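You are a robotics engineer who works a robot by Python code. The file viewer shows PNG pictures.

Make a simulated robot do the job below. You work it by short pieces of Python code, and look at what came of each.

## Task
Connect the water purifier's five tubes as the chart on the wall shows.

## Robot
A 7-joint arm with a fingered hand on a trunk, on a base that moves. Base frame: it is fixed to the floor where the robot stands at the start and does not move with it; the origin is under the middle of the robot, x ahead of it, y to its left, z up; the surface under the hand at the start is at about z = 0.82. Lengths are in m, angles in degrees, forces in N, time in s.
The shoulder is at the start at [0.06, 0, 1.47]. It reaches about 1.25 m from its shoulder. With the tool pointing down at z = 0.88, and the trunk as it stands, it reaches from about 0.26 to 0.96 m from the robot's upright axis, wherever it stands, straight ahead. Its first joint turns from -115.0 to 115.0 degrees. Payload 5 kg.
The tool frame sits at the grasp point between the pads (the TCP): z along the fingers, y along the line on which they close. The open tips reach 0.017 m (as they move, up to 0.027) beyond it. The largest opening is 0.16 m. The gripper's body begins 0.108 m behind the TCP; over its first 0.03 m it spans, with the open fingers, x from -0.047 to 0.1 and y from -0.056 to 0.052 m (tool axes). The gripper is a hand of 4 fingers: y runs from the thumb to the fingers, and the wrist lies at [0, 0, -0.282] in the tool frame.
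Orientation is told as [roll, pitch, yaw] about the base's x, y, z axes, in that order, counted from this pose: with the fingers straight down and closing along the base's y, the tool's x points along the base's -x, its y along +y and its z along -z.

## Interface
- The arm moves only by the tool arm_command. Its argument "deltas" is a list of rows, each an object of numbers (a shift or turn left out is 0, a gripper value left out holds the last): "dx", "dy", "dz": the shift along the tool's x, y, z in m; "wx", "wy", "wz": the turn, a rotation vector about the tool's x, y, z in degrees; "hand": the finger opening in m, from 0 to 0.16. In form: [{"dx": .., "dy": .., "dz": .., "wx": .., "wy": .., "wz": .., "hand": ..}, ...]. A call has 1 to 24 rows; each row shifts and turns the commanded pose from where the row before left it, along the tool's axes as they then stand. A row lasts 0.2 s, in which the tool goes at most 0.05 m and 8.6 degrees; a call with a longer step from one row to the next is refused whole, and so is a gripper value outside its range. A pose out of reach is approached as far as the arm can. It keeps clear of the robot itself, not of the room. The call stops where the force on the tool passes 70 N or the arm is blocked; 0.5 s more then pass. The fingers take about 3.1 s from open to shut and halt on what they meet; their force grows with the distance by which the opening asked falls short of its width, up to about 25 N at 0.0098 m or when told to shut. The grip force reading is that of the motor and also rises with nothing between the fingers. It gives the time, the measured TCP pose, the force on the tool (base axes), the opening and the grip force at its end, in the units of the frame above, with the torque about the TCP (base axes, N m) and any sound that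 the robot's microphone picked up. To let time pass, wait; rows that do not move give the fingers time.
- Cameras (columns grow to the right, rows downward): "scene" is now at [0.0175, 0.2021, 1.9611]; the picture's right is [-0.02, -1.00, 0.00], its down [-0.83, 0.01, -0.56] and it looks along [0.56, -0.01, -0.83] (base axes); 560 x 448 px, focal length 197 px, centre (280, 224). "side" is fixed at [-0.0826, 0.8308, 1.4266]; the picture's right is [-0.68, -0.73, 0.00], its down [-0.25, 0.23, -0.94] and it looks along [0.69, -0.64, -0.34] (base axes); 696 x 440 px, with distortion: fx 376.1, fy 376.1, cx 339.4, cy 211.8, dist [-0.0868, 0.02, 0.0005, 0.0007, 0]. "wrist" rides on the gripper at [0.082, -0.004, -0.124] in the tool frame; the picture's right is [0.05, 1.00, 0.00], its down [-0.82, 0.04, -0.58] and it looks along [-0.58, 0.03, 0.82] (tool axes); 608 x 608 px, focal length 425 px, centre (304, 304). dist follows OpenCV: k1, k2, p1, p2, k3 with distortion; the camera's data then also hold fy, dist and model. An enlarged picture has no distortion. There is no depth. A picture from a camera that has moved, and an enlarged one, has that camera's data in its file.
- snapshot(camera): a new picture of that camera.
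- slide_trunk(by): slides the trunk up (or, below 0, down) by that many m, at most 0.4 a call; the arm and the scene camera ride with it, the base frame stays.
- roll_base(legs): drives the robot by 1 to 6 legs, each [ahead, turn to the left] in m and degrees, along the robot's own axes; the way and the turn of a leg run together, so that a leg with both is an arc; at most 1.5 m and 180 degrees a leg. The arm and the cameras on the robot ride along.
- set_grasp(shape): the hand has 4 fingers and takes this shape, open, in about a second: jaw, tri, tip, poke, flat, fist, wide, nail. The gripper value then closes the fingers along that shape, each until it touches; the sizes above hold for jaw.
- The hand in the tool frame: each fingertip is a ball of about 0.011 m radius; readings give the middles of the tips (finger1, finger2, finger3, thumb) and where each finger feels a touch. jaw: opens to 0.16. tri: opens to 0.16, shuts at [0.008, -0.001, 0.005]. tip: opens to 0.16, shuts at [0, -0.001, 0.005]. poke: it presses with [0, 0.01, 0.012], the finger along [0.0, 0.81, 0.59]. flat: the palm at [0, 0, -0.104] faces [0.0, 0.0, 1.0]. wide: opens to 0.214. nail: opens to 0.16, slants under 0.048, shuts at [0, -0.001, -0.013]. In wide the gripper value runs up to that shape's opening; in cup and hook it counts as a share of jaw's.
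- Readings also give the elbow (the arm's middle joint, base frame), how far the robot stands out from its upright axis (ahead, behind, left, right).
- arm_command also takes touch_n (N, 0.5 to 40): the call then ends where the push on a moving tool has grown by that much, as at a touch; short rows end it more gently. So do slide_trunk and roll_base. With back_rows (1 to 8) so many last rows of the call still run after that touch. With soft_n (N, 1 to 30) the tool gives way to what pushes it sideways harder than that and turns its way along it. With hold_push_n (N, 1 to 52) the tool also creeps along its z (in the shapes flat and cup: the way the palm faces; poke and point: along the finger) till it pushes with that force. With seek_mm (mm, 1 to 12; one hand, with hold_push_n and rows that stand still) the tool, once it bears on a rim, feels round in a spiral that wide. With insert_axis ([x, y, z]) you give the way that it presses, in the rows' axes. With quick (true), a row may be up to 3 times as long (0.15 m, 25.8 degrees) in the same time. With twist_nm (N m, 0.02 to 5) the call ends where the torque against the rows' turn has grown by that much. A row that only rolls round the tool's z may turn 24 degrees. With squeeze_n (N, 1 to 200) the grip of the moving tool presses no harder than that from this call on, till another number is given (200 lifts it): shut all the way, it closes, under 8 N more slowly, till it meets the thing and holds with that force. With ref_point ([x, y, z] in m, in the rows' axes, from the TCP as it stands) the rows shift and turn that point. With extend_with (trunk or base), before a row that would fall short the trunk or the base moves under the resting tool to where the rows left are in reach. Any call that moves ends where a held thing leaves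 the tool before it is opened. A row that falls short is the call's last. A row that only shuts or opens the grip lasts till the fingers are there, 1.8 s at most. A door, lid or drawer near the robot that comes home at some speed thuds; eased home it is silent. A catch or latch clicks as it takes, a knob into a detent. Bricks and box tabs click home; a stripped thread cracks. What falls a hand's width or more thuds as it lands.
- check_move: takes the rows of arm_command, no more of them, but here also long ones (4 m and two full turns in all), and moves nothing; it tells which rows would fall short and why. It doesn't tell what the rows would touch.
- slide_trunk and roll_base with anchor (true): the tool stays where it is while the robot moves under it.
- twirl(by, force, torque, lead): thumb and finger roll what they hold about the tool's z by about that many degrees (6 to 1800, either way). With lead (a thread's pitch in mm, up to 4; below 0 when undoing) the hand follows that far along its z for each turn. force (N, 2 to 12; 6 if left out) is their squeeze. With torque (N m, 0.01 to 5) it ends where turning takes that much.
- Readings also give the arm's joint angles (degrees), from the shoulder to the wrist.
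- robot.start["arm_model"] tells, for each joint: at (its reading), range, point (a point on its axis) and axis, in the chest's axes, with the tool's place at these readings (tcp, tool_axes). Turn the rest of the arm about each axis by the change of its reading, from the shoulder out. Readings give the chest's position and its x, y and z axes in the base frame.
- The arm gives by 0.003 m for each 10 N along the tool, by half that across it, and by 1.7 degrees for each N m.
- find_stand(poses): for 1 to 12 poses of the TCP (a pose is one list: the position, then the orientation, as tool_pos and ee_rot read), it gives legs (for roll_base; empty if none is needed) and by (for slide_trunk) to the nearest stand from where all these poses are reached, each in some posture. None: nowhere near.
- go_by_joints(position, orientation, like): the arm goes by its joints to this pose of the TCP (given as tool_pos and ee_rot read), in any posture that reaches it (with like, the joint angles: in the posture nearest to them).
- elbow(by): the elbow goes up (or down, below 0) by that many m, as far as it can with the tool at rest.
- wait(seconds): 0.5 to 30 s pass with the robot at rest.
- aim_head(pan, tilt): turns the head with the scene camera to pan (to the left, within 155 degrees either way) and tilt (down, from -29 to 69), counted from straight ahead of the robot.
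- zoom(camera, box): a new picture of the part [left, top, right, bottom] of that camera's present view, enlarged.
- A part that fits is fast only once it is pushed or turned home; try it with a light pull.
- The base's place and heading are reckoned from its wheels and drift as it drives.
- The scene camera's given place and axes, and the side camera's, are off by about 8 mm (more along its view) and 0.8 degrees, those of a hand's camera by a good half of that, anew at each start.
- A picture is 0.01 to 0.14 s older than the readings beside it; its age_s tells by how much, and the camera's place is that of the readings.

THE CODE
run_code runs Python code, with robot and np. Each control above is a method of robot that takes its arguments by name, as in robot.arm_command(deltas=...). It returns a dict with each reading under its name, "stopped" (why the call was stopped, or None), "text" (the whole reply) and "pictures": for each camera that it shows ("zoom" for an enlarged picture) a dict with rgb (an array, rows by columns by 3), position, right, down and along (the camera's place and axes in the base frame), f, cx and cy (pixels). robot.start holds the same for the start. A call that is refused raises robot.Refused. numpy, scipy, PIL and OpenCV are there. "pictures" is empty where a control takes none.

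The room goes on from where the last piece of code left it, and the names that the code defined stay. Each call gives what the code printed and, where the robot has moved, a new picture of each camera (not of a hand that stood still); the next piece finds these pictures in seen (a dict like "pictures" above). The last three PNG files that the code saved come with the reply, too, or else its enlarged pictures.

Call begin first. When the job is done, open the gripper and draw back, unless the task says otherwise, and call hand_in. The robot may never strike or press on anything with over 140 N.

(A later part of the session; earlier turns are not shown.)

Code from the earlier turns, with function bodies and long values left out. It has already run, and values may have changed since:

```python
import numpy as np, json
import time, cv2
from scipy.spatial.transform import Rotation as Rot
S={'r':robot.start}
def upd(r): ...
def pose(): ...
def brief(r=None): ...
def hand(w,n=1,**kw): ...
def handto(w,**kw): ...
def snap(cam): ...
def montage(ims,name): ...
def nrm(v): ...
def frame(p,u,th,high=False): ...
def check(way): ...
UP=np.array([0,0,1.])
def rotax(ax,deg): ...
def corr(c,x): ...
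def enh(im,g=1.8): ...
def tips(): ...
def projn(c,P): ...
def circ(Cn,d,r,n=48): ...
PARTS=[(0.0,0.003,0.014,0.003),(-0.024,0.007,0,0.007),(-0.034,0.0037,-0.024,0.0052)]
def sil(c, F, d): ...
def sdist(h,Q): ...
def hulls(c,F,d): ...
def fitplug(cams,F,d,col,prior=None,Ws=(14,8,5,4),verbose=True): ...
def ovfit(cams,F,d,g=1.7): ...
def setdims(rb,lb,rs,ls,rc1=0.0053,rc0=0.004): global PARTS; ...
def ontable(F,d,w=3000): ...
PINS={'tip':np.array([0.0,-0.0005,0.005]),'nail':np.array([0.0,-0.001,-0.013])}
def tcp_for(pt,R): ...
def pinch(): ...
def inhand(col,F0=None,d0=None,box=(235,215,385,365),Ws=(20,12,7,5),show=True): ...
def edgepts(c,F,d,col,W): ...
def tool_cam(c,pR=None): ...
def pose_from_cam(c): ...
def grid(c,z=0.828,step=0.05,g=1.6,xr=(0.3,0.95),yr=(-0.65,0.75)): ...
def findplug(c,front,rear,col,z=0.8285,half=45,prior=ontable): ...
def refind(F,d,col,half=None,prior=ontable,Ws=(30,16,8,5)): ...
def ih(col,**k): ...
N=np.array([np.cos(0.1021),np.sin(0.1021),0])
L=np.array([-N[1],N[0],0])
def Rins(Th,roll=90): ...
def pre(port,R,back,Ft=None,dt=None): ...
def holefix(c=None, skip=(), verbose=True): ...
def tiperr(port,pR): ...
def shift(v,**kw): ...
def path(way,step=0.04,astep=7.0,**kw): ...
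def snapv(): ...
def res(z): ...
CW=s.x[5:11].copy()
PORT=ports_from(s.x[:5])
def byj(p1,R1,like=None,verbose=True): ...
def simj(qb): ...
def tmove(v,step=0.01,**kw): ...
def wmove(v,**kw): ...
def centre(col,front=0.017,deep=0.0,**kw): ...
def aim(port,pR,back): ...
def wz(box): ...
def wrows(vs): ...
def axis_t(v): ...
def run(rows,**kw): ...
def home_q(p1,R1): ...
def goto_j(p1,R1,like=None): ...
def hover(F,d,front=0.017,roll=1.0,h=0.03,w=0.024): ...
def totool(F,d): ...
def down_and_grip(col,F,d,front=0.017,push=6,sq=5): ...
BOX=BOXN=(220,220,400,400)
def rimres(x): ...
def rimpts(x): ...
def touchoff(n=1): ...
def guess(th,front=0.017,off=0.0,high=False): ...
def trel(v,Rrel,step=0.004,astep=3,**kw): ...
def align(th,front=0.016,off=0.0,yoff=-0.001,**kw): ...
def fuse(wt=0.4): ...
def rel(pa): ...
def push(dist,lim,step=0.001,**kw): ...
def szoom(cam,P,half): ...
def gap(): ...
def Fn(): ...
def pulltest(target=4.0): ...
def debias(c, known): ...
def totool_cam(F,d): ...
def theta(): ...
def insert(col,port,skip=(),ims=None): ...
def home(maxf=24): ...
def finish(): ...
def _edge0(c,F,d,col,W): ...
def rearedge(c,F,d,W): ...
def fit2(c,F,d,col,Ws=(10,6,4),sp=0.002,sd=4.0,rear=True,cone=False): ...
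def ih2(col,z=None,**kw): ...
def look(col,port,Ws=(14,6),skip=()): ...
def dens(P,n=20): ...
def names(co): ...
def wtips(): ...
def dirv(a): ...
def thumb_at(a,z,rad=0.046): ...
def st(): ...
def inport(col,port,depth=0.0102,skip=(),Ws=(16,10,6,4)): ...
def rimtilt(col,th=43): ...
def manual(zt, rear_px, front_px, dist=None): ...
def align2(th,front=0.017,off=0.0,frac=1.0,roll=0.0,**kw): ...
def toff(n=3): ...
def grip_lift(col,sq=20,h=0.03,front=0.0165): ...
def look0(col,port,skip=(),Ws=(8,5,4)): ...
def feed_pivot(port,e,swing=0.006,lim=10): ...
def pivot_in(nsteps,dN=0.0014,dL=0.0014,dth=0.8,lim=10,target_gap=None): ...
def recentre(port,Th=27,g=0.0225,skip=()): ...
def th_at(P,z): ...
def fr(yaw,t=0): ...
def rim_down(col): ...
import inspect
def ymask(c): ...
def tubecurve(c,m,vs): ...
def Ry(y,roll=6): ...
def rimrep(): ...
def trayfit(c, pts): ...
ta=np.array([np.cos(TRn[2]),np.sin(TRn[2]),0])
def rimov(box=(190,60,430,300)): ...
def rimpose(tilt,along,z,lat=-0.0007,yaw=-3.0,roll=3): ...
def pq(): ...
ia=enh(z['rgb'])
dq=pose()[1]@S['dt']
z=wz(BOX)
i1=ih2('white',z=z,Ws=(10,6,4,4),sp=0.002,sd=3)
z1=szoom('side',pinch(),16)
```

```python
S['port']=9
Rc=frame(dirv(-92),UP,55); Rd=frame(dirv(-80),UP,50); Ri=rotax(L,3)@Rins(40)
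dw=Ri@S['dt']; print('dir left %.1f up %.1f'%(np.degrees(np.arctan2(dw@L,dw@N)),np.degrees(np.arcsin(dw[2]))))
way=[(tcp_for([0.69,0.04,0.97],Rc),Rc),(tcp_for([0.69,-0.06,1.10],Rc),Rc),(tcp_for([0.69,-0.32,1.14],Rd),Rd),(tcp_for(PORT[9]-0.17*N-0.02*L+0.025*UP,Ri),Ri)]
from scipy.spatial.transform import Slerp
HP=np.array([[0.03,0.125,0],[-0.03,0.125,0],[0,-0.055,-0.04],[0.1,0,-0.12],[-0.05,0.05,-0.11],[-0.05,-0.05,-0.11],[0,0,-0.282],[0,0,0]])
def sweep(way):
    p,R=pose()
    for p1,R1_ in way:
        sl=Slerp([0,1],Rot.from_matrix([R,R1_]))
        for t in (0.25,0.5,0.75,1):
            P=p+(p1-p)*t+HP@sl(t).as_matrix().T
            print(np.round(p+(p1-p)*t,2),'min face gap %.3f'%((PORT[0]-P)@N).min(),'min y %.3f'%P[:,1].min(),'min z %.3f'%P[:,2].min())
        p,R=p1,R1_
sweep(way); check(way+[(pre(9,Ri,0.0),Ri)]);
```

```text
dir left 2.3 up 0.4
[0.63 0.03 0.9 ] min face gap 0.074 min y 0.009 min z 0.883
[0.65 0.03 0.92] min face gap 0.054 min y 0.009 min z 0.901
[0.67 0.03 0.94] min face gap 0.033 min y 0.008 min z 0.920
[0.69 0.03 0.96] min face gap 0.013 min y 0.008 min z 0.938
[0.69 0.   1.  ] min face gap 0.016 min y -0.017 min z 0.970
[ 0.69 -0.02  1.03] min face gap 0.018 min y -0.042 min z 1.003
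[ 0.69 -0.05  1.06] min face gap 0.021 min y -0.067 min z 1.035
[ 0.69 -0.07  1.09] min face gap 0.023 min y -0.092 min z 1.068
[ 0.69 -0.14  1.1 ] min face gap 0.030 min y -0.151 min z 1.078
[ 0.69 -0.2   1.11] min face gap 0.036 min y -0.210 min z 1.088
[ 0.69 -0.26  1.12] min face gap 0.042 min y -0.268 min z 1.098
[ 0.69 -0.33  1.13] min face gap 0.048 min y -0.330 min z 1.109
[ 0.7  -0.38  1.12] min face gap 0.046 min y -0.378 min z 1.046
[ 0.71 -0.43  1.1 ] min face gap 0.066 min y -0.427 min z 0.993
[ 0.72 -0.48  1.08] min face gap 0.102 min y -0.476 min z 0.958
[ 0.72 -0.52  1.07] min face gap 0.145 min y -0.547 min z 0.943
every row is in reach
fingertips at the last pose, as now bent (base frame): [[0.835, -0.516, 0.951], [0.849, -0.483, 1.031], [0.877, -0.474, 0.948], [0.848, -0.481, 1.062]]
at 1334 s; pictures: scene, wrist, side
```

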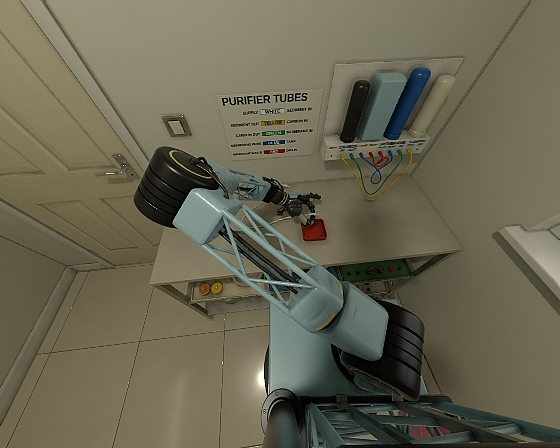

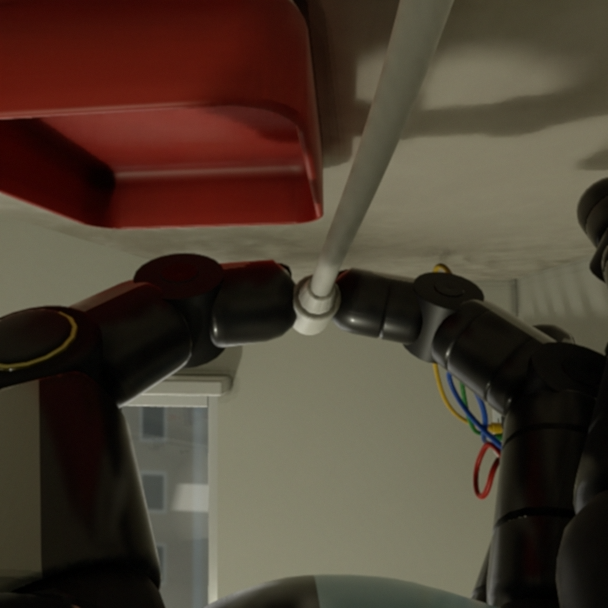

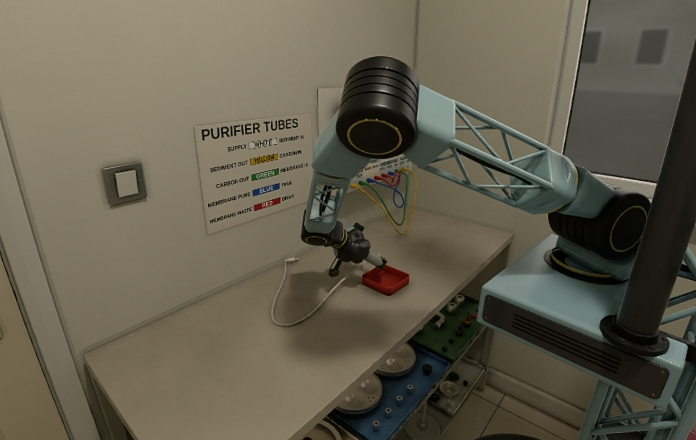

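```python
way=[(tcp_for([0.672,0.05,0.97],Rc),Rc),(tcp_for([0.672,0.0,1.13],Rc),Rc),(tcp_for([0.68,-0.32,1.16],Rd),Rd),(tcp_for(PORT[9]-0.17*N-0.015*L+0.025*UP,Ri),Ri)]
r=path(way,step=0.025,astep=5); brief(r); tips()
z=wz(BOX); i1=ih2('white',z=z,Ws=(20,12,6,4,4),sp=0.002,sd=5)
montage([enh(z['rgb']),i1],'a.png')
```

```text
t 1346.1 pos [0.7234, -0.5197, 1.0698] rot [-87.9, 2.9, 45.7] F [0.6, 0.5, 0.0] T [-0.04, -0.01, 0.01] w 0.0088 ff 25.5 stop None
   q [-21.6, 108.2, -92.0, 117.8, 4.4, -51.3, -78.2] elbow [0.5176, 0.1356, 1.0077]
w 0.0088 ff 25.5 F [0.6, 0.5, 0.0] tips [-0.0001, 0.0153, -0.0117] [0.0003, -0.0162, -0.0144] touch [None, [-0.0003, 0.0072, -0.0129], None, [0.0007, -0.007, -0.0146]] stop None None
inhand theta 35.8 yaw -4.6 front 21.3 off [1.  1.4 1.6] n [0, 24, 0, 11] res 0.35
at 1347 s; pictures: scene, wrist, side, a.png
```

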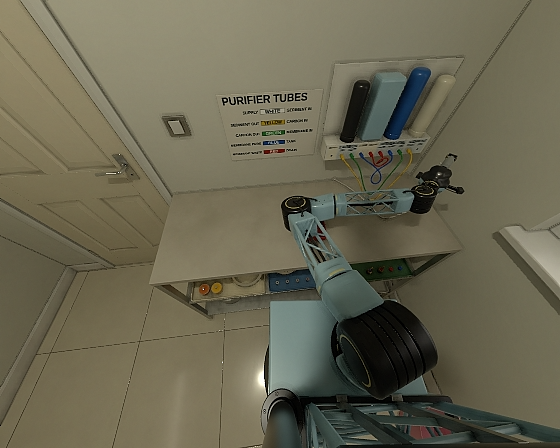

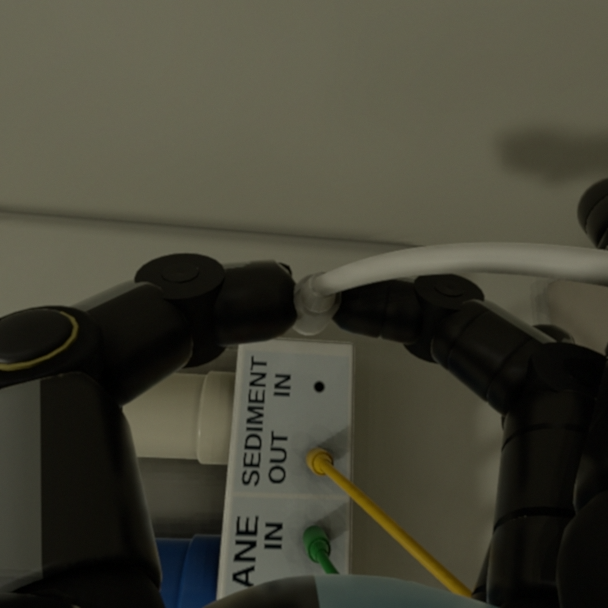

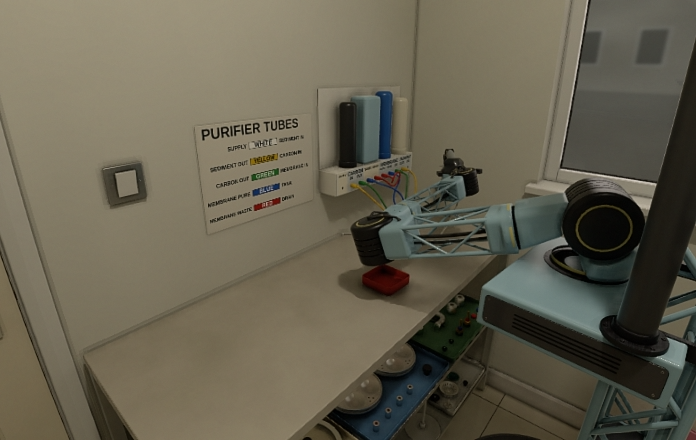

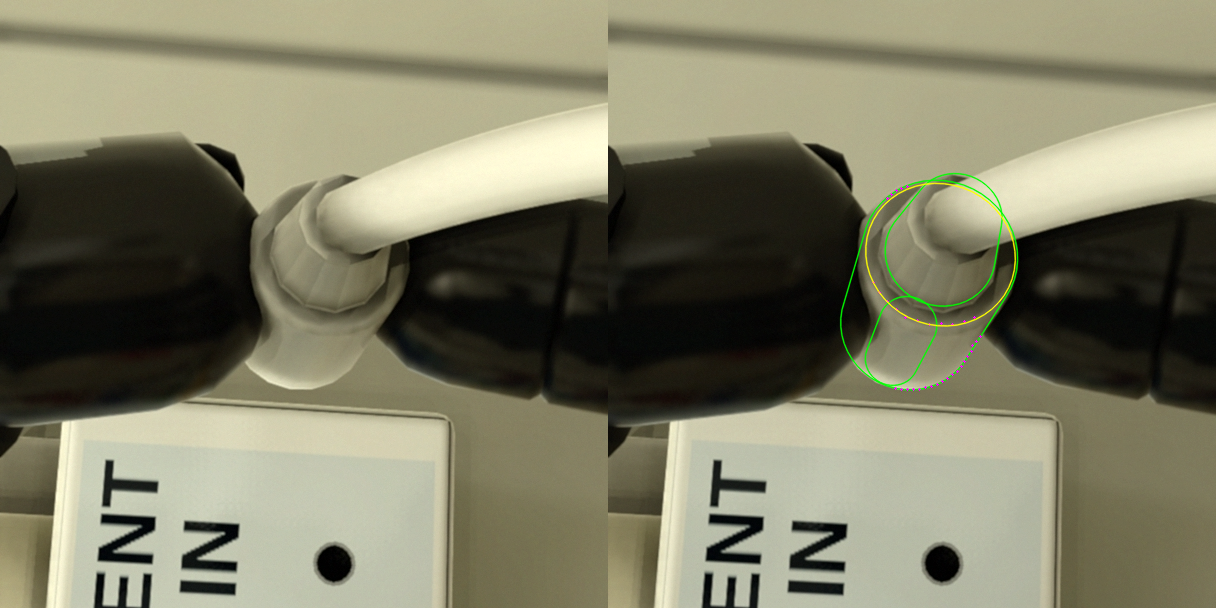

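```python
r=upd(robot.elbow(by=0.22)); brief(r); tips()
c=corr(snap('wrist'),CW); pR=holefix(c,skip=tuple(range(9)))
```

```text
t 1353.6 pos [0.7236, -0.5195, 1.0699] rot [-88.0, 2.9, 45.7] F [-0.3, 0.7, -1.1] T [0.02, -0.01, -0.04] w 0.0088 ff 25.0 stop None
   q [-17.8, 80.8, -72.3, 117.7, 11.5, -55.7, -115.7] elbow [0.5437, 0.1122, 1.2356]
w 0.0088 ff 25.0 F [-0.3, 0.7, -1.1] tips [-0.0001, 0.0153, -0.0117] [0.0003, -0.0162, -0.0144] touch [None, [0.0005, 0.0074, -0.013], None, [-0.0006, -0.007, -0.0138]] stop None None
holes [9] shift [-0.0121  0.0726 -0.0728] res 0.013200819802023034
at 1354 s; pictures: scene, wrist, side
```

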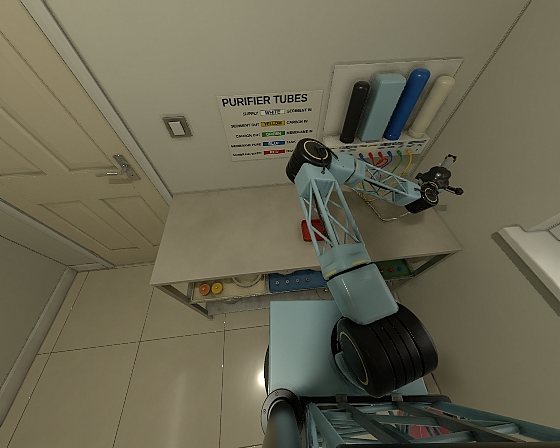

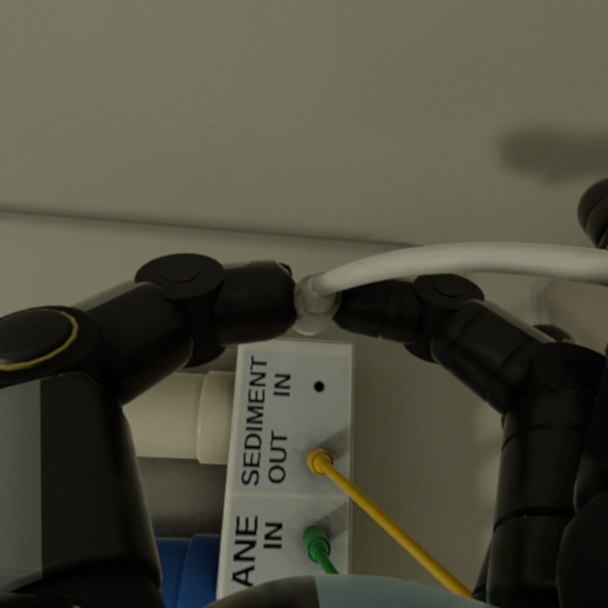

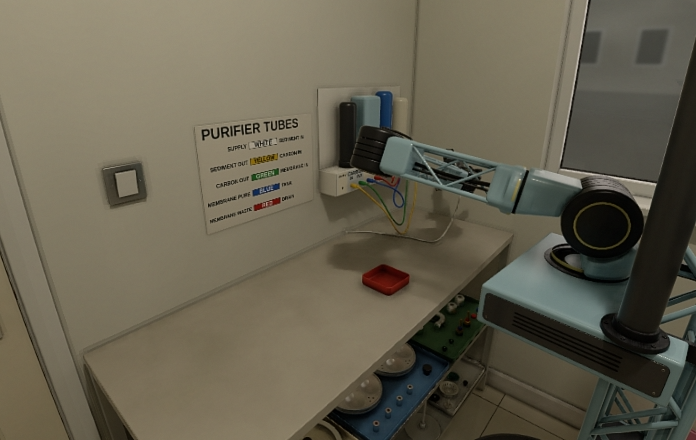

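```python
guess(36.5,0.0195,0.0005); S['dt']=nrm(S['dt']+[0,-0.05,0]); S['Ft'][1]+=-0.0003
Ri=rotax(L,3)@Rins(39)
r=path([(pre(9,Ri,0.06)-0.02*L,Ri),(pre(9,Ri,0.022)-0.016*L,Ri)],step=0.008,astep=3,touch_n=8); st(); print(r['stopped'])
c=corr(snap('wrist'),CW); pR=holefix(c,skip=tuple(range(9)))
z=wz(BOX); i1=ih2('white',z=z,Ws=(10,6,4,4),sp=0.002,sd=4); e=tiperr(9,pR)
montage([enh(z['rgb']),i1],'a.png')
```

```text
pinch(N,L,U) [-54.7 -17.6   1.9] F [-1.1  0.4 -1. ] Tz 0.0 w 0.0088 ff 25.3 ([-0.0005, 0.0076, -0.0132], [0.0, -0.0069, -0.0144])
None
holes [9] shift [-0.0652  0.8588 -0.7831] res 0.09761638928239336
inhand theta 38.1 yaw -5.4 front 20.8 off [0.8 1.5 1.2] n [0, 29, 0, 12] res 0.51
tip rel port (N,L,U) mm [-19.7862 -18.3479   0.7929] dir left 1.3 up 2.6
at 1360 s; pictures: scene, wrist, side, a.png
```

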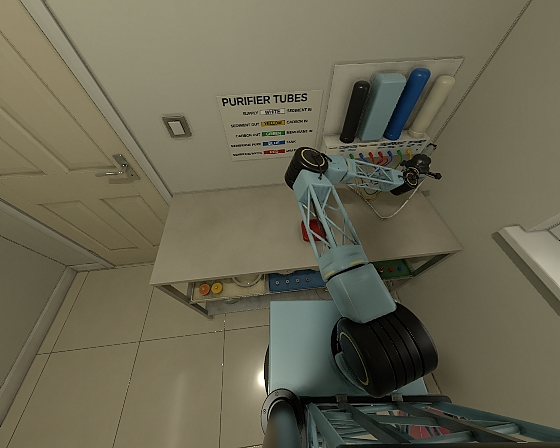

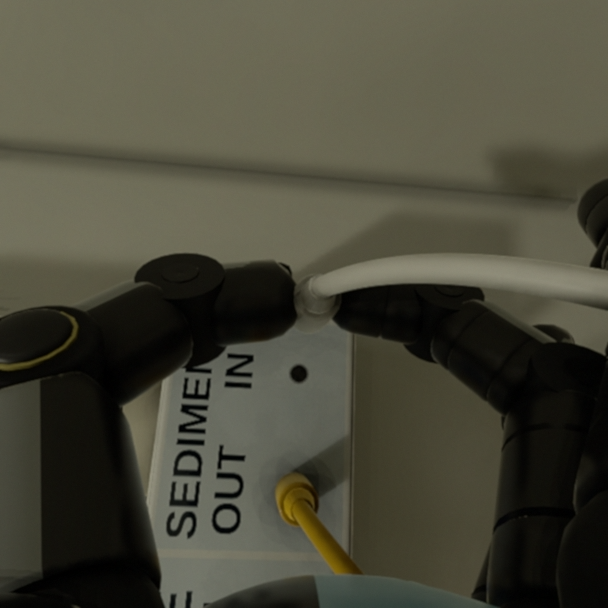

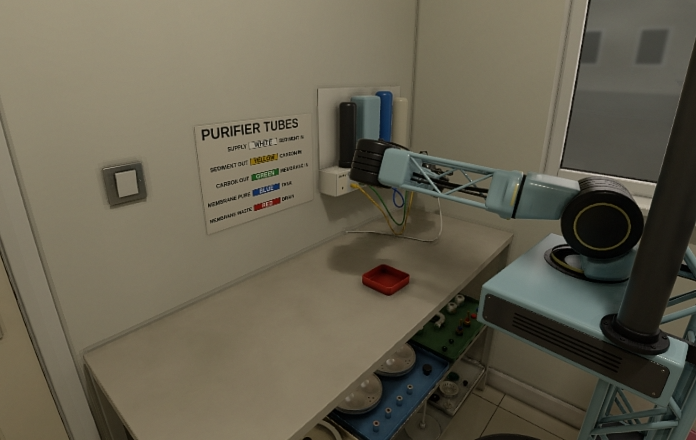

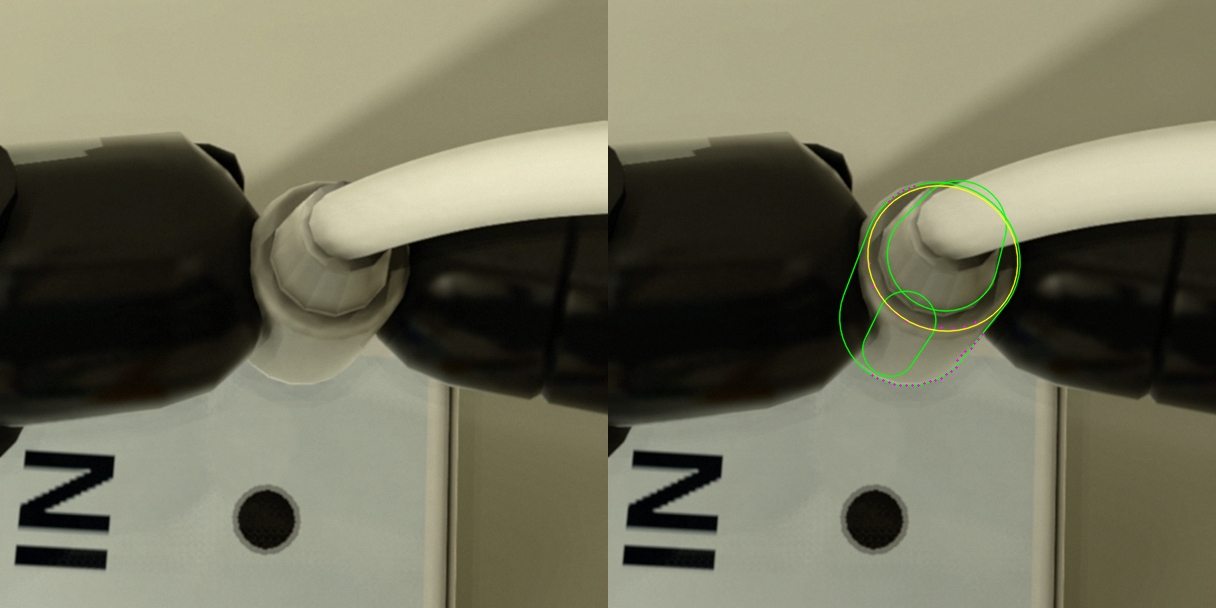

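```python
BX=(275,262,355,342)
z=wz(list(BX)); zt=tool_cam(z); g=np.asarray(z['rgb']).astype(np.float32); 
g2=np.clip((g-np.percentile(g,2))/(np.percentile(g,98)-np.percentile(g,2)),0,1)**0.8*255
montage([g2.astype(np.uint8)],'a.png'); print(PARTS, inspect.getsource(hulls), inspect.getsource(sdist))
```

```text
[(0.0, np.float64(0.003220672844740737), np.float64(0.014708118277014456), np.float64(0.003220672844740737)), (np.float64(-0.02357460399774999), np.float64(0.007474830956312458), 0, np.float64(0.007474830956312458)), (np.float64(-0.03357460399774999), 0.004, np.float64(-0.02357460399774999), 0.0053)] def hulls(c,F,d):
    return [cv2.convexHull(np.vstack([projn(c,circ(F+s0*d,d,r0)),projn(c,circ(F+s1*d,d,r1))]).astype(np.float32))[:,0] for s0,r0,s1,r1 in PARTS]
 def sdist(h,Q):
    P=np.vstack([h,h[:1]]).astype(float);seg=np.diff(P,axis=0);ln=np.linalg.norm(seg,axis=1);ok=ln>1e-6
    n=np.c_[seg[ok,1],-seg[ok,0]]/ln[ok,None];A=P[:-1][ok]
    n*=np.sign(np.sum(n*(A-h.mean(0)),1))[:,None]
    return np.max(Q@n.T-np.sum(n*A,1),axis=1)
at 1363 s; pictures: a.png
```

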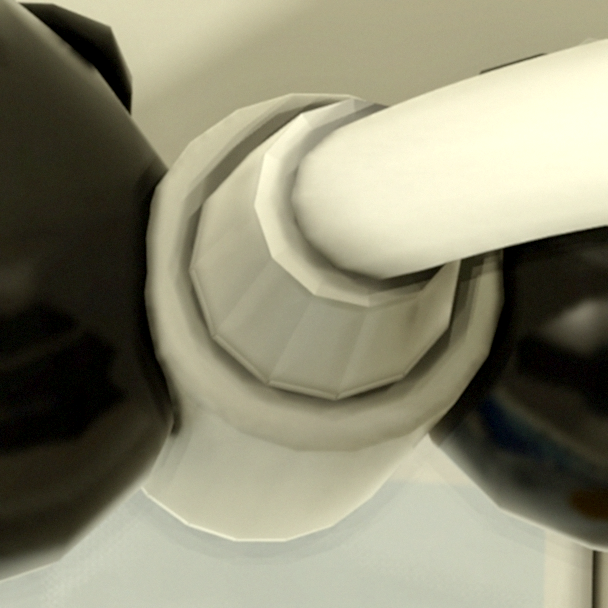

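```python
Qb=np.array([(345,95),(292,94),(236,109),(188,143),(157,188),(146,240),(146,300),(502,255),(502,305),(488,358),(143,489),(186,525),(236,540),(285,541),(331,526),(374,496),(420,441)],float)
Qc=np.array([(192,270),(211,335),(270,384),(335,398),(400,380),(447,330)],float)
Qt=np.array([(302,112),(265,152),(256,205),(272,258),(318,296),(372,306),(425,297)],float)
def handfit(zt,Qb,Qc,Qt,front0=0.019):
    F0,d0=S['Ft'].copy(),S['dt'].copy(); a=nrm(np.cross(d0,[0,1.,0])); b=np.cross(d0,a); pn=PINS['nail']
    def un(x):
        d1=nrm(d0+(a*x[3]+b*x[4])*0.03); return F0-0.016*d0+x[:3]*1e-3+0.016*d1,d1
    ch=lambda C,d1,r: cv2.convexHull(projn(zt,circ(C,d1,r,90)).astype(np.float32))[:,0]
    def f(x):
        F1,d1=un(x); hb=cv2.convexHull(np.vstack([projn(zt,circ(F1,d1,0.007475,90)),projn(zt,circ(F1-0.02357*d1,d1,0.007475,90))]).astype(np.float32))[:,0]
        r=[sdist(hb,Qb)/1.5]
        if Qc is not None: r+=[sdist(ch(F1-0.0245*d1,d1,0.0055+x[5]*1e-3),Qc)/4,sdist(ch(F1-0.0336*d1,d1,0.004+x[6]*1e-3),Qt)/4]
        r.append([((F1-pn)@d1-front0)/0.002,x[5],x[6]])
        return np.concatenate(r)
    x=np.zeros(7)
    for it in range(12):
        r0=f(x); J=np.array([(f(x+e*0.05)-f(x-e*0.05))/0.1 for e in np.eye(7)]).T; x=x-np.linalg.solve(J.T@J+1e-3*np.eye(7),J.T@r0)
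    S['Ft'],S['dt']=un(x); s=(S['Ft']-pn)@S['dt']
    print('theta %.1f yaw %.1f front %.1f'%(theta(),np.degrees(np.arcsin(S['dt'][1])),s*1e3),'off',((S['Ft']-s*S['dt']-pn)*1e3).round(1),'res',f(x).round(1))
handfit(zt,Qb,Qc,Qt); e=tiperr(9,pR); S['Es']=[[]]
montage([ovfit([zt],S['Ft'],S['dt'])[0]],'a.png')
```

```text
theta 40.3 yaw -3.4 front 18.3 off [0.3 1.  0.5] res [ -0.6   0.3   2.3   3.4   3.6  -0.4 -11.1  -1.7  -0.4   3.1   2.5   2.4  -0.   -0.8  -2.1  -1.8  -0.4  -0.5   0.8   0.5   0.3  -0.   -1.   -1.   -1.   -1.1
   0.    0.3   0.5   2.3  -0.3   0.3   0.2]
tip rel port (N,L,U) mm [-22.2982 -18.7582   0.0746] dir left -0.9 up 0.5
at 1363 s; pictures: a.png
```

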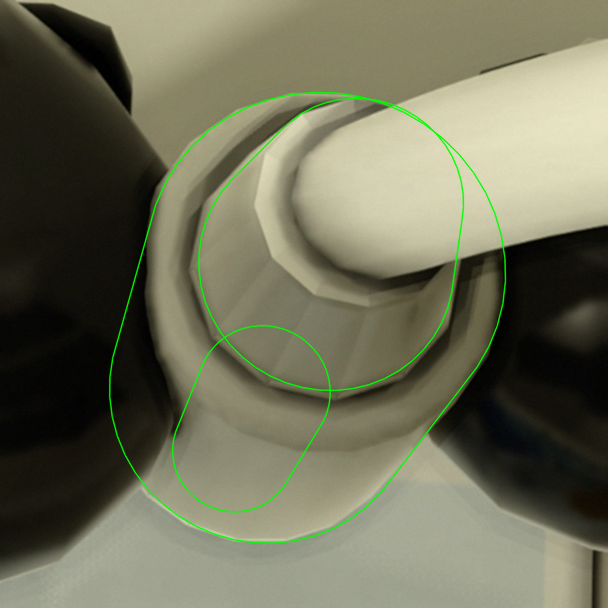

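```python
handfit(zt,np.delete(Qb,6,0),Qc,Qt); e=tiperr(9,pR)
montage([ovfit([zt],S['Ft'],S['dt'])[0]],'a.png')
```

```text
theta 40.9 yaw -3.7 front 16.7 off [0.  0.7 0.1] res [-0.7 -0.2  1.3  1.8  1.5 -3.2 -1.6 -0.8  2.  -0.3  0.9 -0.5 -0.1 -0.5  0.5  0.3 -0.4  0.5  0.1  0.1  0.1 -0.3  0.3 -0.1 -0.8 -0.3 -0.4 -0.4  1.7 -1.1  0.1
  0.1]
tip rel port (N,L,U) mm [-23.9045 -18.6203   0.5578] dir left -1.5 up 0.9
at 1363 s; pictures: a.png
```

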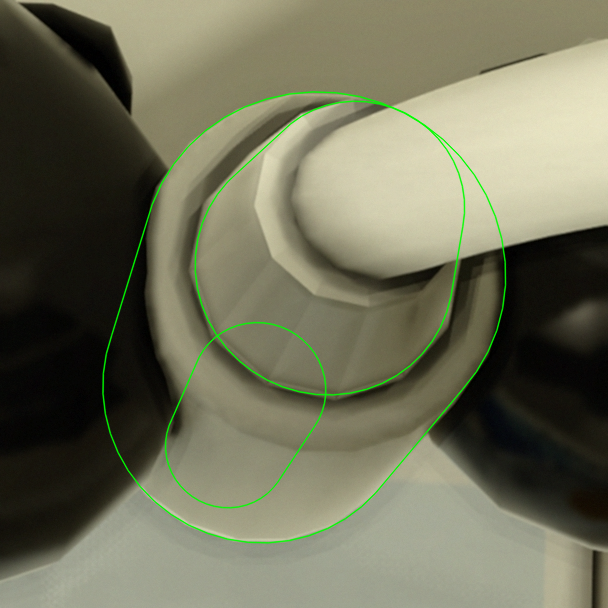

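```python
def ortho(c,shift,Lr=(0.030,0.068),Ur=(0.010,0.032),res=0.0001):
    ls=np.arange(Lr[0],Lr[1],res); us=np.arange(Ur[0],Ur[1],res)
    P=PORT[9]-shift+ls[None,:,None]*L+us[:,None,None]*UP
    uv=(projn(c,P.reshape(-1,3))-.5).reshape(len(us),len(ls),2).astype(np.float32)
    g=np.asarray(c['rgb']).astype(np.float32).mean(2)
    o=cv2.remap(g,uv[...,0],uv[...,1],cv2.INTER_CUBIC); return o/(cv2.GaussianBlur(o,(0,0),40)+1)
cref=corr(snap('wrist'),CW); pRr=holefix(cref,skip=tuple(range(9))); shr=pRr[0]-pose_from_cam(cref)[0]
Oref=ortho(cref,shr)
def textfix():
    c=corr(snap('wrist'),CW); O=ortho(c,np.zeros(3)); T=Oref[40:-40,40:-40]
    m=cv2.matchTemplate(O,T,cv2.TM_CCOEFF_NORMED); _,mx,_,loc=cv2.minMaxLoc(m)
    sh=-((loc[0]-40)*0.0001*L+(loc[1]-40)*0.0001*UP); p,R=pose_from_cam(c); print('text shift (L,U) mm %.1f %.1f'%(sh@L*1e3,sh[2]*1e3),'score %.2f'%mx); S['O']=O
    return p+sh,R
guess(40.5,0.018,0.0003); S['dt']=nrm(S['dt']+[0,-0.062,0]); S['Ft']=PINS['nail']+np.array([0.0002,0.0008,0.0003])+0.018*S['dt']
e=tiperr(9,pRr)
r=run(wrows([0.004*N+0.004*L]*3+[0.001*N+(-(e@L)-0.012)/2*L]*2+[np.zeros(3)]),touch_n=8); st(); print(r['stopped'])
pR=textfix(); e=tiperr(9,pR)
z=wz(list(BX)); zt=tool_cam(z)
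g8=lambda o:np.repeat(np.clip(o*150,0,255).astype(np.uint8)[...,None],3,2)
montage([enh(ovfit([zt],S['Ft'],S['dt'])[0]),np.vstack([g8(Oref),g8(S['O'])])],'a.png')
```

```text
holes [9] shift [-0.0707  0.8147 -0.8634] res 0.0933409202688722
tip rel port (N,L,U) mm [-22.7335 -18.6284   0.2127] dir left -1.1 up 0.7
pinch(N,L,U) [-40.5   0.8   1.2] F [ 0.1 -0.8 -0.2] Tz 0.03 w 0.0088 ff 24.8 ([0.0006, 0.0071, -0.0139], [0.0002, -0.0071, -0.0147])
None
text shift (L,U) mm -0.1 -0.3 score 0.99
tip rel port (N,L,U) mm [-8.7461 -0.4473  0.1316] dir left -1.1 up 0.5
at 1366 s; pictures: scene, wrist, side, a.png
```

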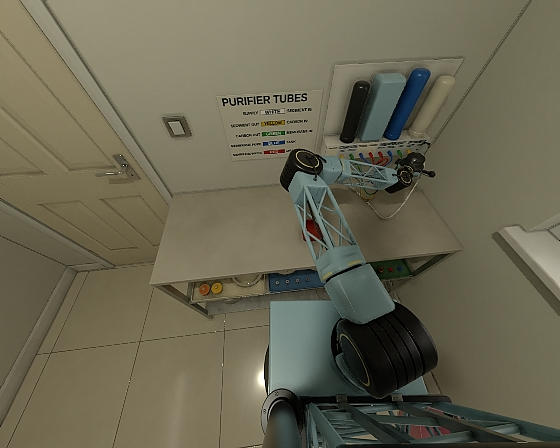

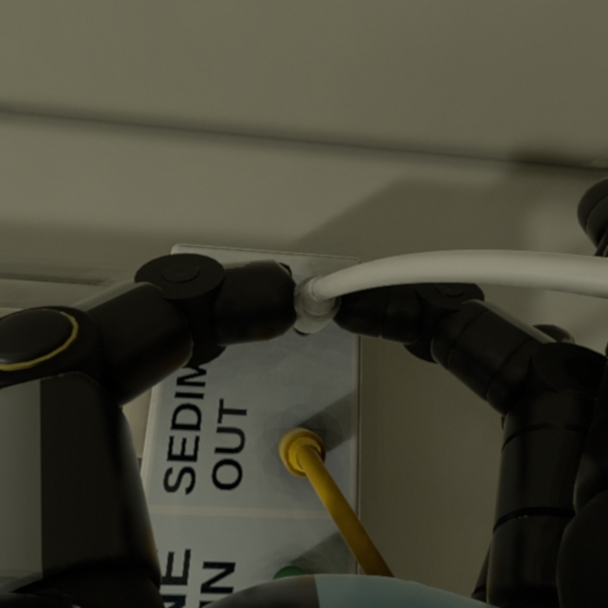

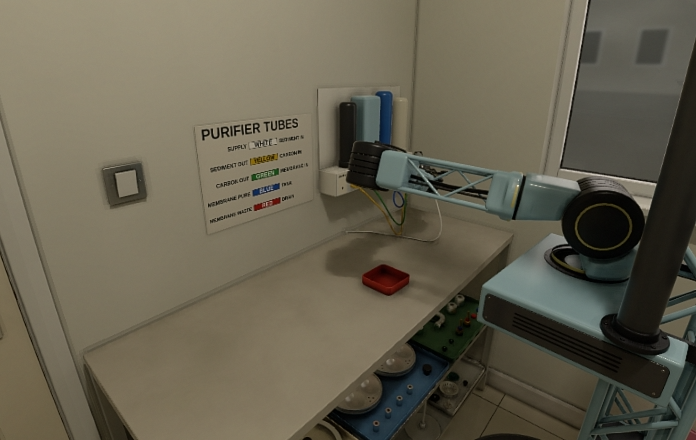

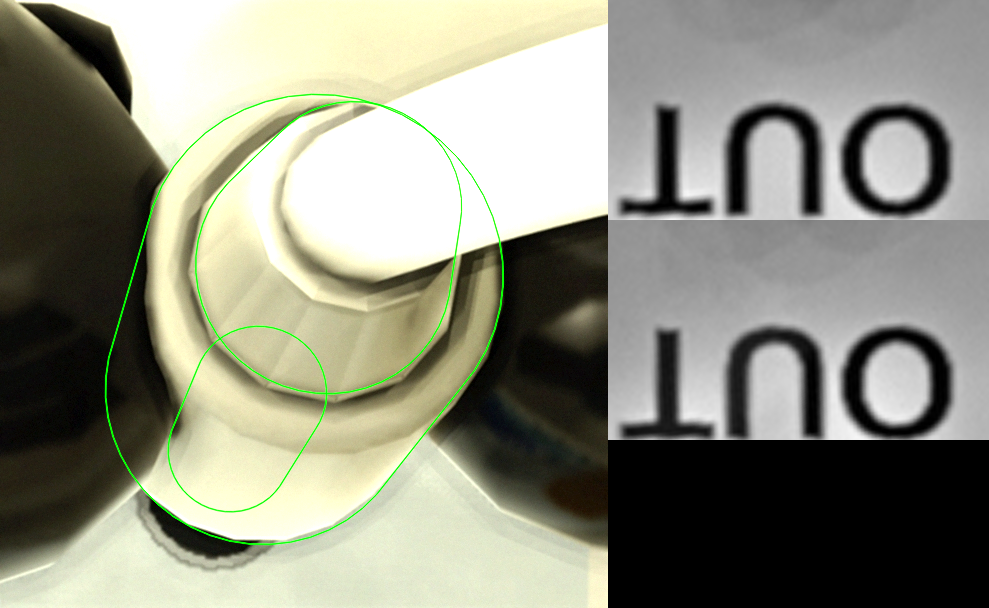

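```python
r=run(wrows([0.002*N+0.0003*L+0.0002*UP]+[0.002*N]*2+[np.zeros(3)]),touch_n=5); st(); pR=textfix(); e=tiperr(9,pR)
lat=e-N*(e@N)-0.0002*UP
r=run(wrows([-0.7*lat+0.0005*N]+[0.001*N]*8),touch_n=5); st(); print(r['stopped']); pR=textfix(); e=tiperr(9,pR)
z=wz(list(BX)); zt=tool_cam(z)
montage([ovfit([zt],S['Ft'],S['dt'])[0]],'a.png')
```

```text
pinch(N,L,U) [-36.3   1.4   0.6] F [-1.3  0.6 -1.3] Tz 0.09 w 0.0088 ff 24.9 ([0.0004, 0.007, -0.0131], [-0.0013, -0.0069, -0.0129])
text shift (L,U) mm -0.8 0.5 score 0.99
tip rel port (N,L,U) mm [-3.3482  0.1701  0.3531] dir left -1.0 up 0.6
pinch(N,L,U) [-28.3   0.8   0.6] F [-3.1  0.1 -1.4] Tz 0.14 w 0.0088 ff 25.0 ([0.0, 0.0062, -0.0121], [0.0003, -0.0069, -0.0142])
None
text shift (L,U) mm -0.8 0.5 score 0.99
tip rel port (N,L,U) mm [3.9505 0.801  0.2654] dir left -1.3 up 0.5
at 1374 s; pictures: scene, wrist, side, a.png
```

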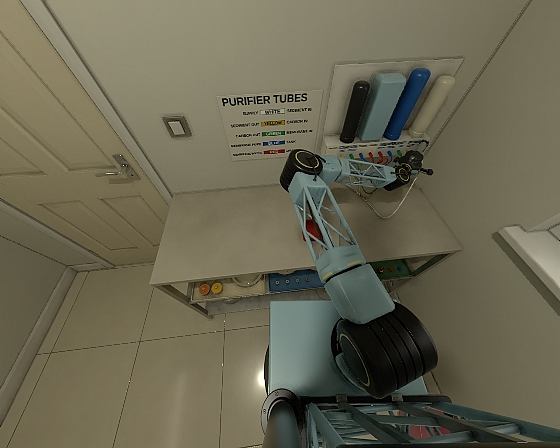

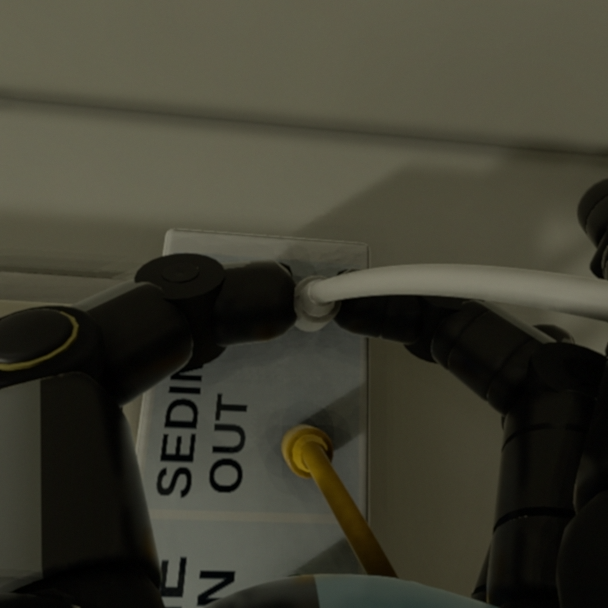

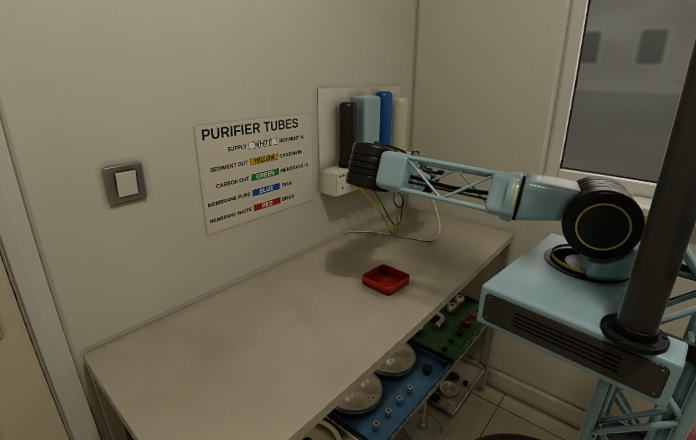

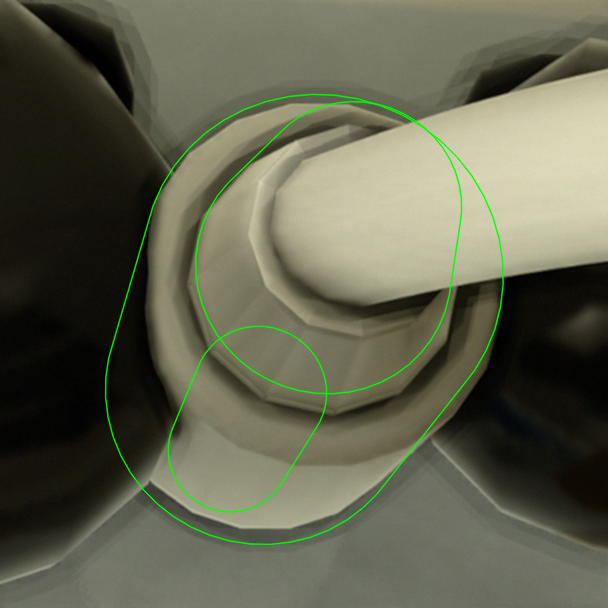

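```python
r=run(wrows([-0.0008*L+0.0005*N,np.zeros(3)])); st()
for k in range(3):
    r=push(0.002,7,squeeze_n=25); st()
    if Fn()<-12: break
pR=textfix()
z=wz(list(BX)); zt=tool_cam(z)
montage([ovfit([zt],S['Ft'],S['dt'])[0]],'a.png')
```

```text
pinch(N,L,U) [-27.7   1.4   1.4] F [-1.5 -0.3 -0.9] Tz 0.13 w 0.0087 ff 24.8 ([0.0004, 0.0071, -0.0132], [-0.0006, -0.0066, -0.0152])
moved [ 1.3 -0.6 -1.3] F(N,L,U) [-2.   0.6 -2. ] w 0.0087 ff 25.0
pinch(N,L,U) [-26.3   0.8   0.1] F [-2.   0.6 -2. ] Tz 0.14 w 0.0087 ff 25.0 ([0.0004, 0.008, -0.0133], [-0.001, -0.0074, -0.0138])
moved [1.2 0.8 1.7] F(N,L,U) [-5.5  2.6 -3.1] w 0.0088 ff 24.7
pinch(N,L,U) [-25.1   1.6   1.9] F [-5.5  2.6 -3.1] Tz 0.27 w 0.0088 ff 24.7 ([0.0002, 0.0074, -0.0137], [-0.0007, -0.0073, -0.0135])
moved [ 2.1 -0.5 -1.1] F(N,L,U) [-8.3  2.6 -2.4] w 0.0088 ff 25.2
pinch(N,L,U) [-23.1   1.    0.7] F [-8.3  2.6 -2.4] Tz 0.38 w 0.0088 ff 25.2 ([0.0001, 0.0076, -0.0128], [0.0004, -0.007, -0.0149])
text shift (L,U) mm 0.2 1.3 score 0.99
at 1381 s; pictures: scene, wrist, side, a.png
```

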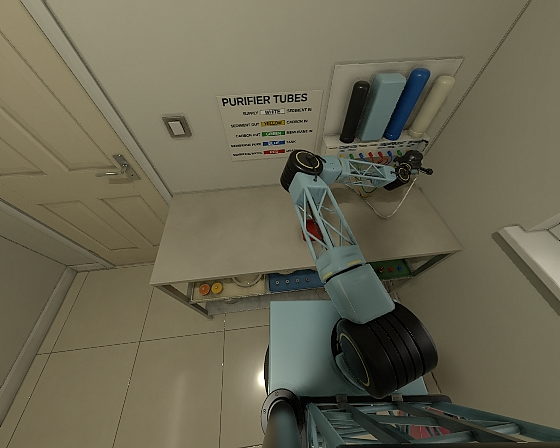

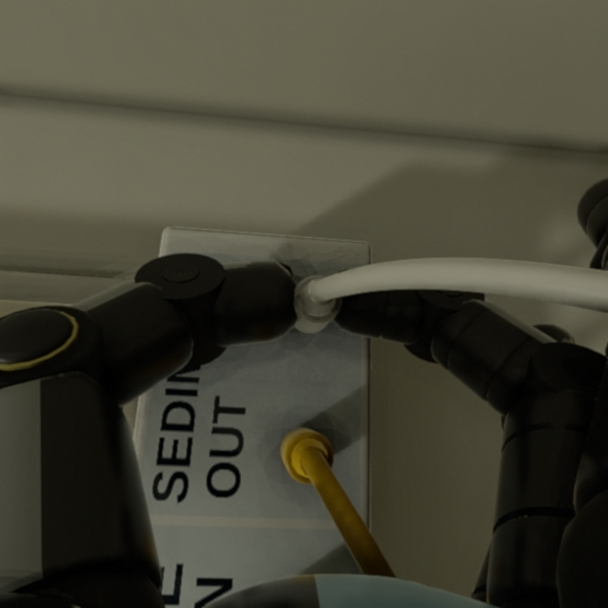

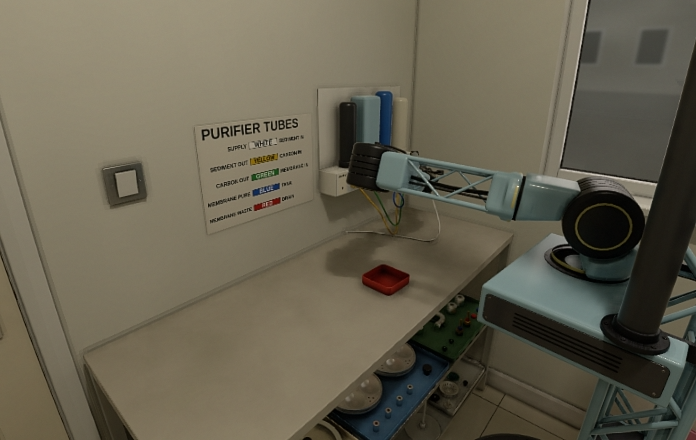

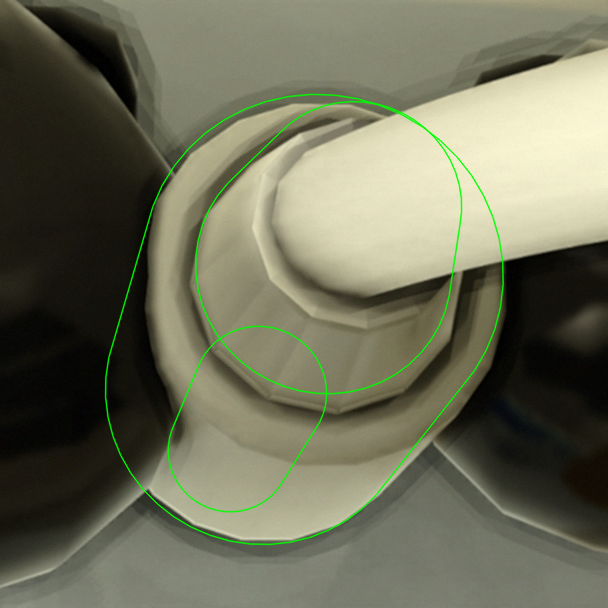

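```python
r=run(wrows([-0.0009*UP,np.zeros(3)])); st()
got=home(maxf=27); print(got); st()
```

```text
pinch(N,L,U) [-23.1   1.    0.7] F [-8.7  3.2 -1.7] Tz 0.37 w 0.0088 ff 25.0 ([0.0, 0.0083, -0.0129], [-0.0003, -0.0066, -0.0138])
moved [ 0.8 -0.5  0.1] F(N,L,U) [-8.8  0.6 -0.7] w 0.0088 ff 24.9
   pinch-face 22.4
moved [ 1.5  0.9 -0.8] F(N,L,U) [-9.8  1.3 -1.3] w 0.0088 ff 25.0
   pinch-face 20.9
moved [ 0.5 -0.4  0.1] F(N,L,U) [-12.7   1.2  -1.1] w 0.0089 ff 24.7
   pinch-face 20.5
moved [ 1.  -0.8  1. ] F(N,L,U) [-14.6  -0.2  -0.2] w 0.009 ff 25.3
   pinch-face 19.4
moved [ 1.1 -0.4  0.1] F(N,L,U) [-16.8   1.   -1.5] w 0.0096 ff 25.4
   pinch-face 18.4
moved [ 0.6  0.4 -0.5] F(N,L,U) [-19.8  -2.2  -1.8] w 0.0094 ff 25.4
   pinch-face 17.7
!! heard: snap
moved [ 4.9  0.4 -0.5] F(N,L,U) [-17.1  -0.2  -1.3] w 0.0095 ff 25.0
   pinch-face 12.9
True
pinch(N,L,U) [-12.9   0.6   0.2] F [-17.1  -0.2  -1.3] Tz 0.66 w 0.0095 ff 25.0 ([0.0, 0.0078, -0.013], [-0.0008, -0.0069, -0.0133])
at 1388 s; pictures: scene, wrist, side
```

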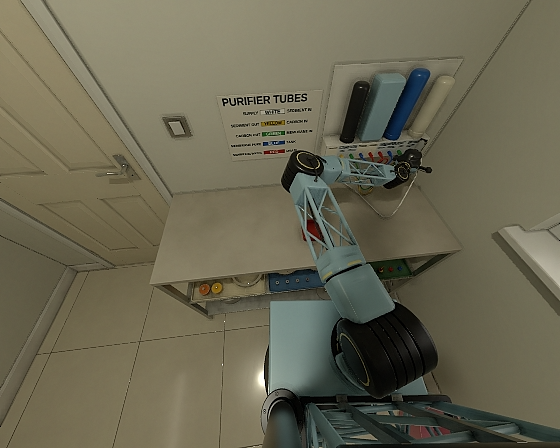

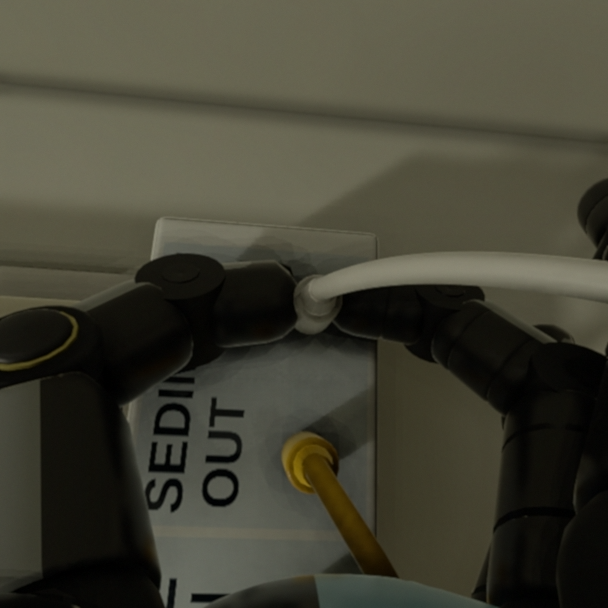

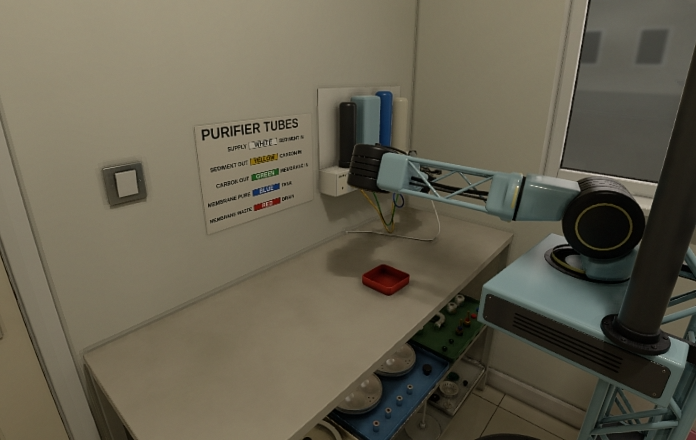

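```python
pulltest(target=2.5); st()
r=handto(0.030); st()
i1=enh(wz([200,180,440,520-100])['rgb'])
r=wmove(-0.014*N+0.012*L); st()
r=wmove(-0.06*N+0.015*L+0.02*UP); st()
r=wmove(-0.12*N+0.05*L+0.05*UP); brief(r)
montage([i1],'a.png')
```

```text
pull 6.6 N, pinch-face 15.6
pinch(N,L,U) [-15.4   2.1   0.6] F [ 2.7 -3.9 -0.4] Tz 0.29 w 0.0076 ff 25.2 ([0.0002, 0.0065, -0.012], [-0.0007, -0.0071, -0.0126])
pinch(N,L,U) [-15.7   2.1   0.8] F [-0.2 -1.  -0.4] Tz 0.17 w 0.0307 ff 0.1 None
pinch(N,L,U) [-30.8  14.5   1.1] F [ 0.1 -1.2  0.1] Tz 0.08 w 0.0307 ff 0.1 None
pinch(N,L,U) [-89.3  30.   20. ] F [ 2.4  0.2 -0.2] Tz 0.05 w 0.0307 ff 0.1 None
t 1400.5 pos [0.6752, -0.4291, 1.1151] rot [-88.4, 2.0, 45.3] F [3.2, 0.1, -0.4] T [0.01, -0.38, 0.03] w 0.0307 ff 0.0 stop None
   q [-29.5, 75.5, -75.4, 131.2, 10.4, -56.6, -115.6] elbow [0.5022, 0.2048, 1.2803]
at 1401 s; pictures: scene, wrist, side, a.png
```

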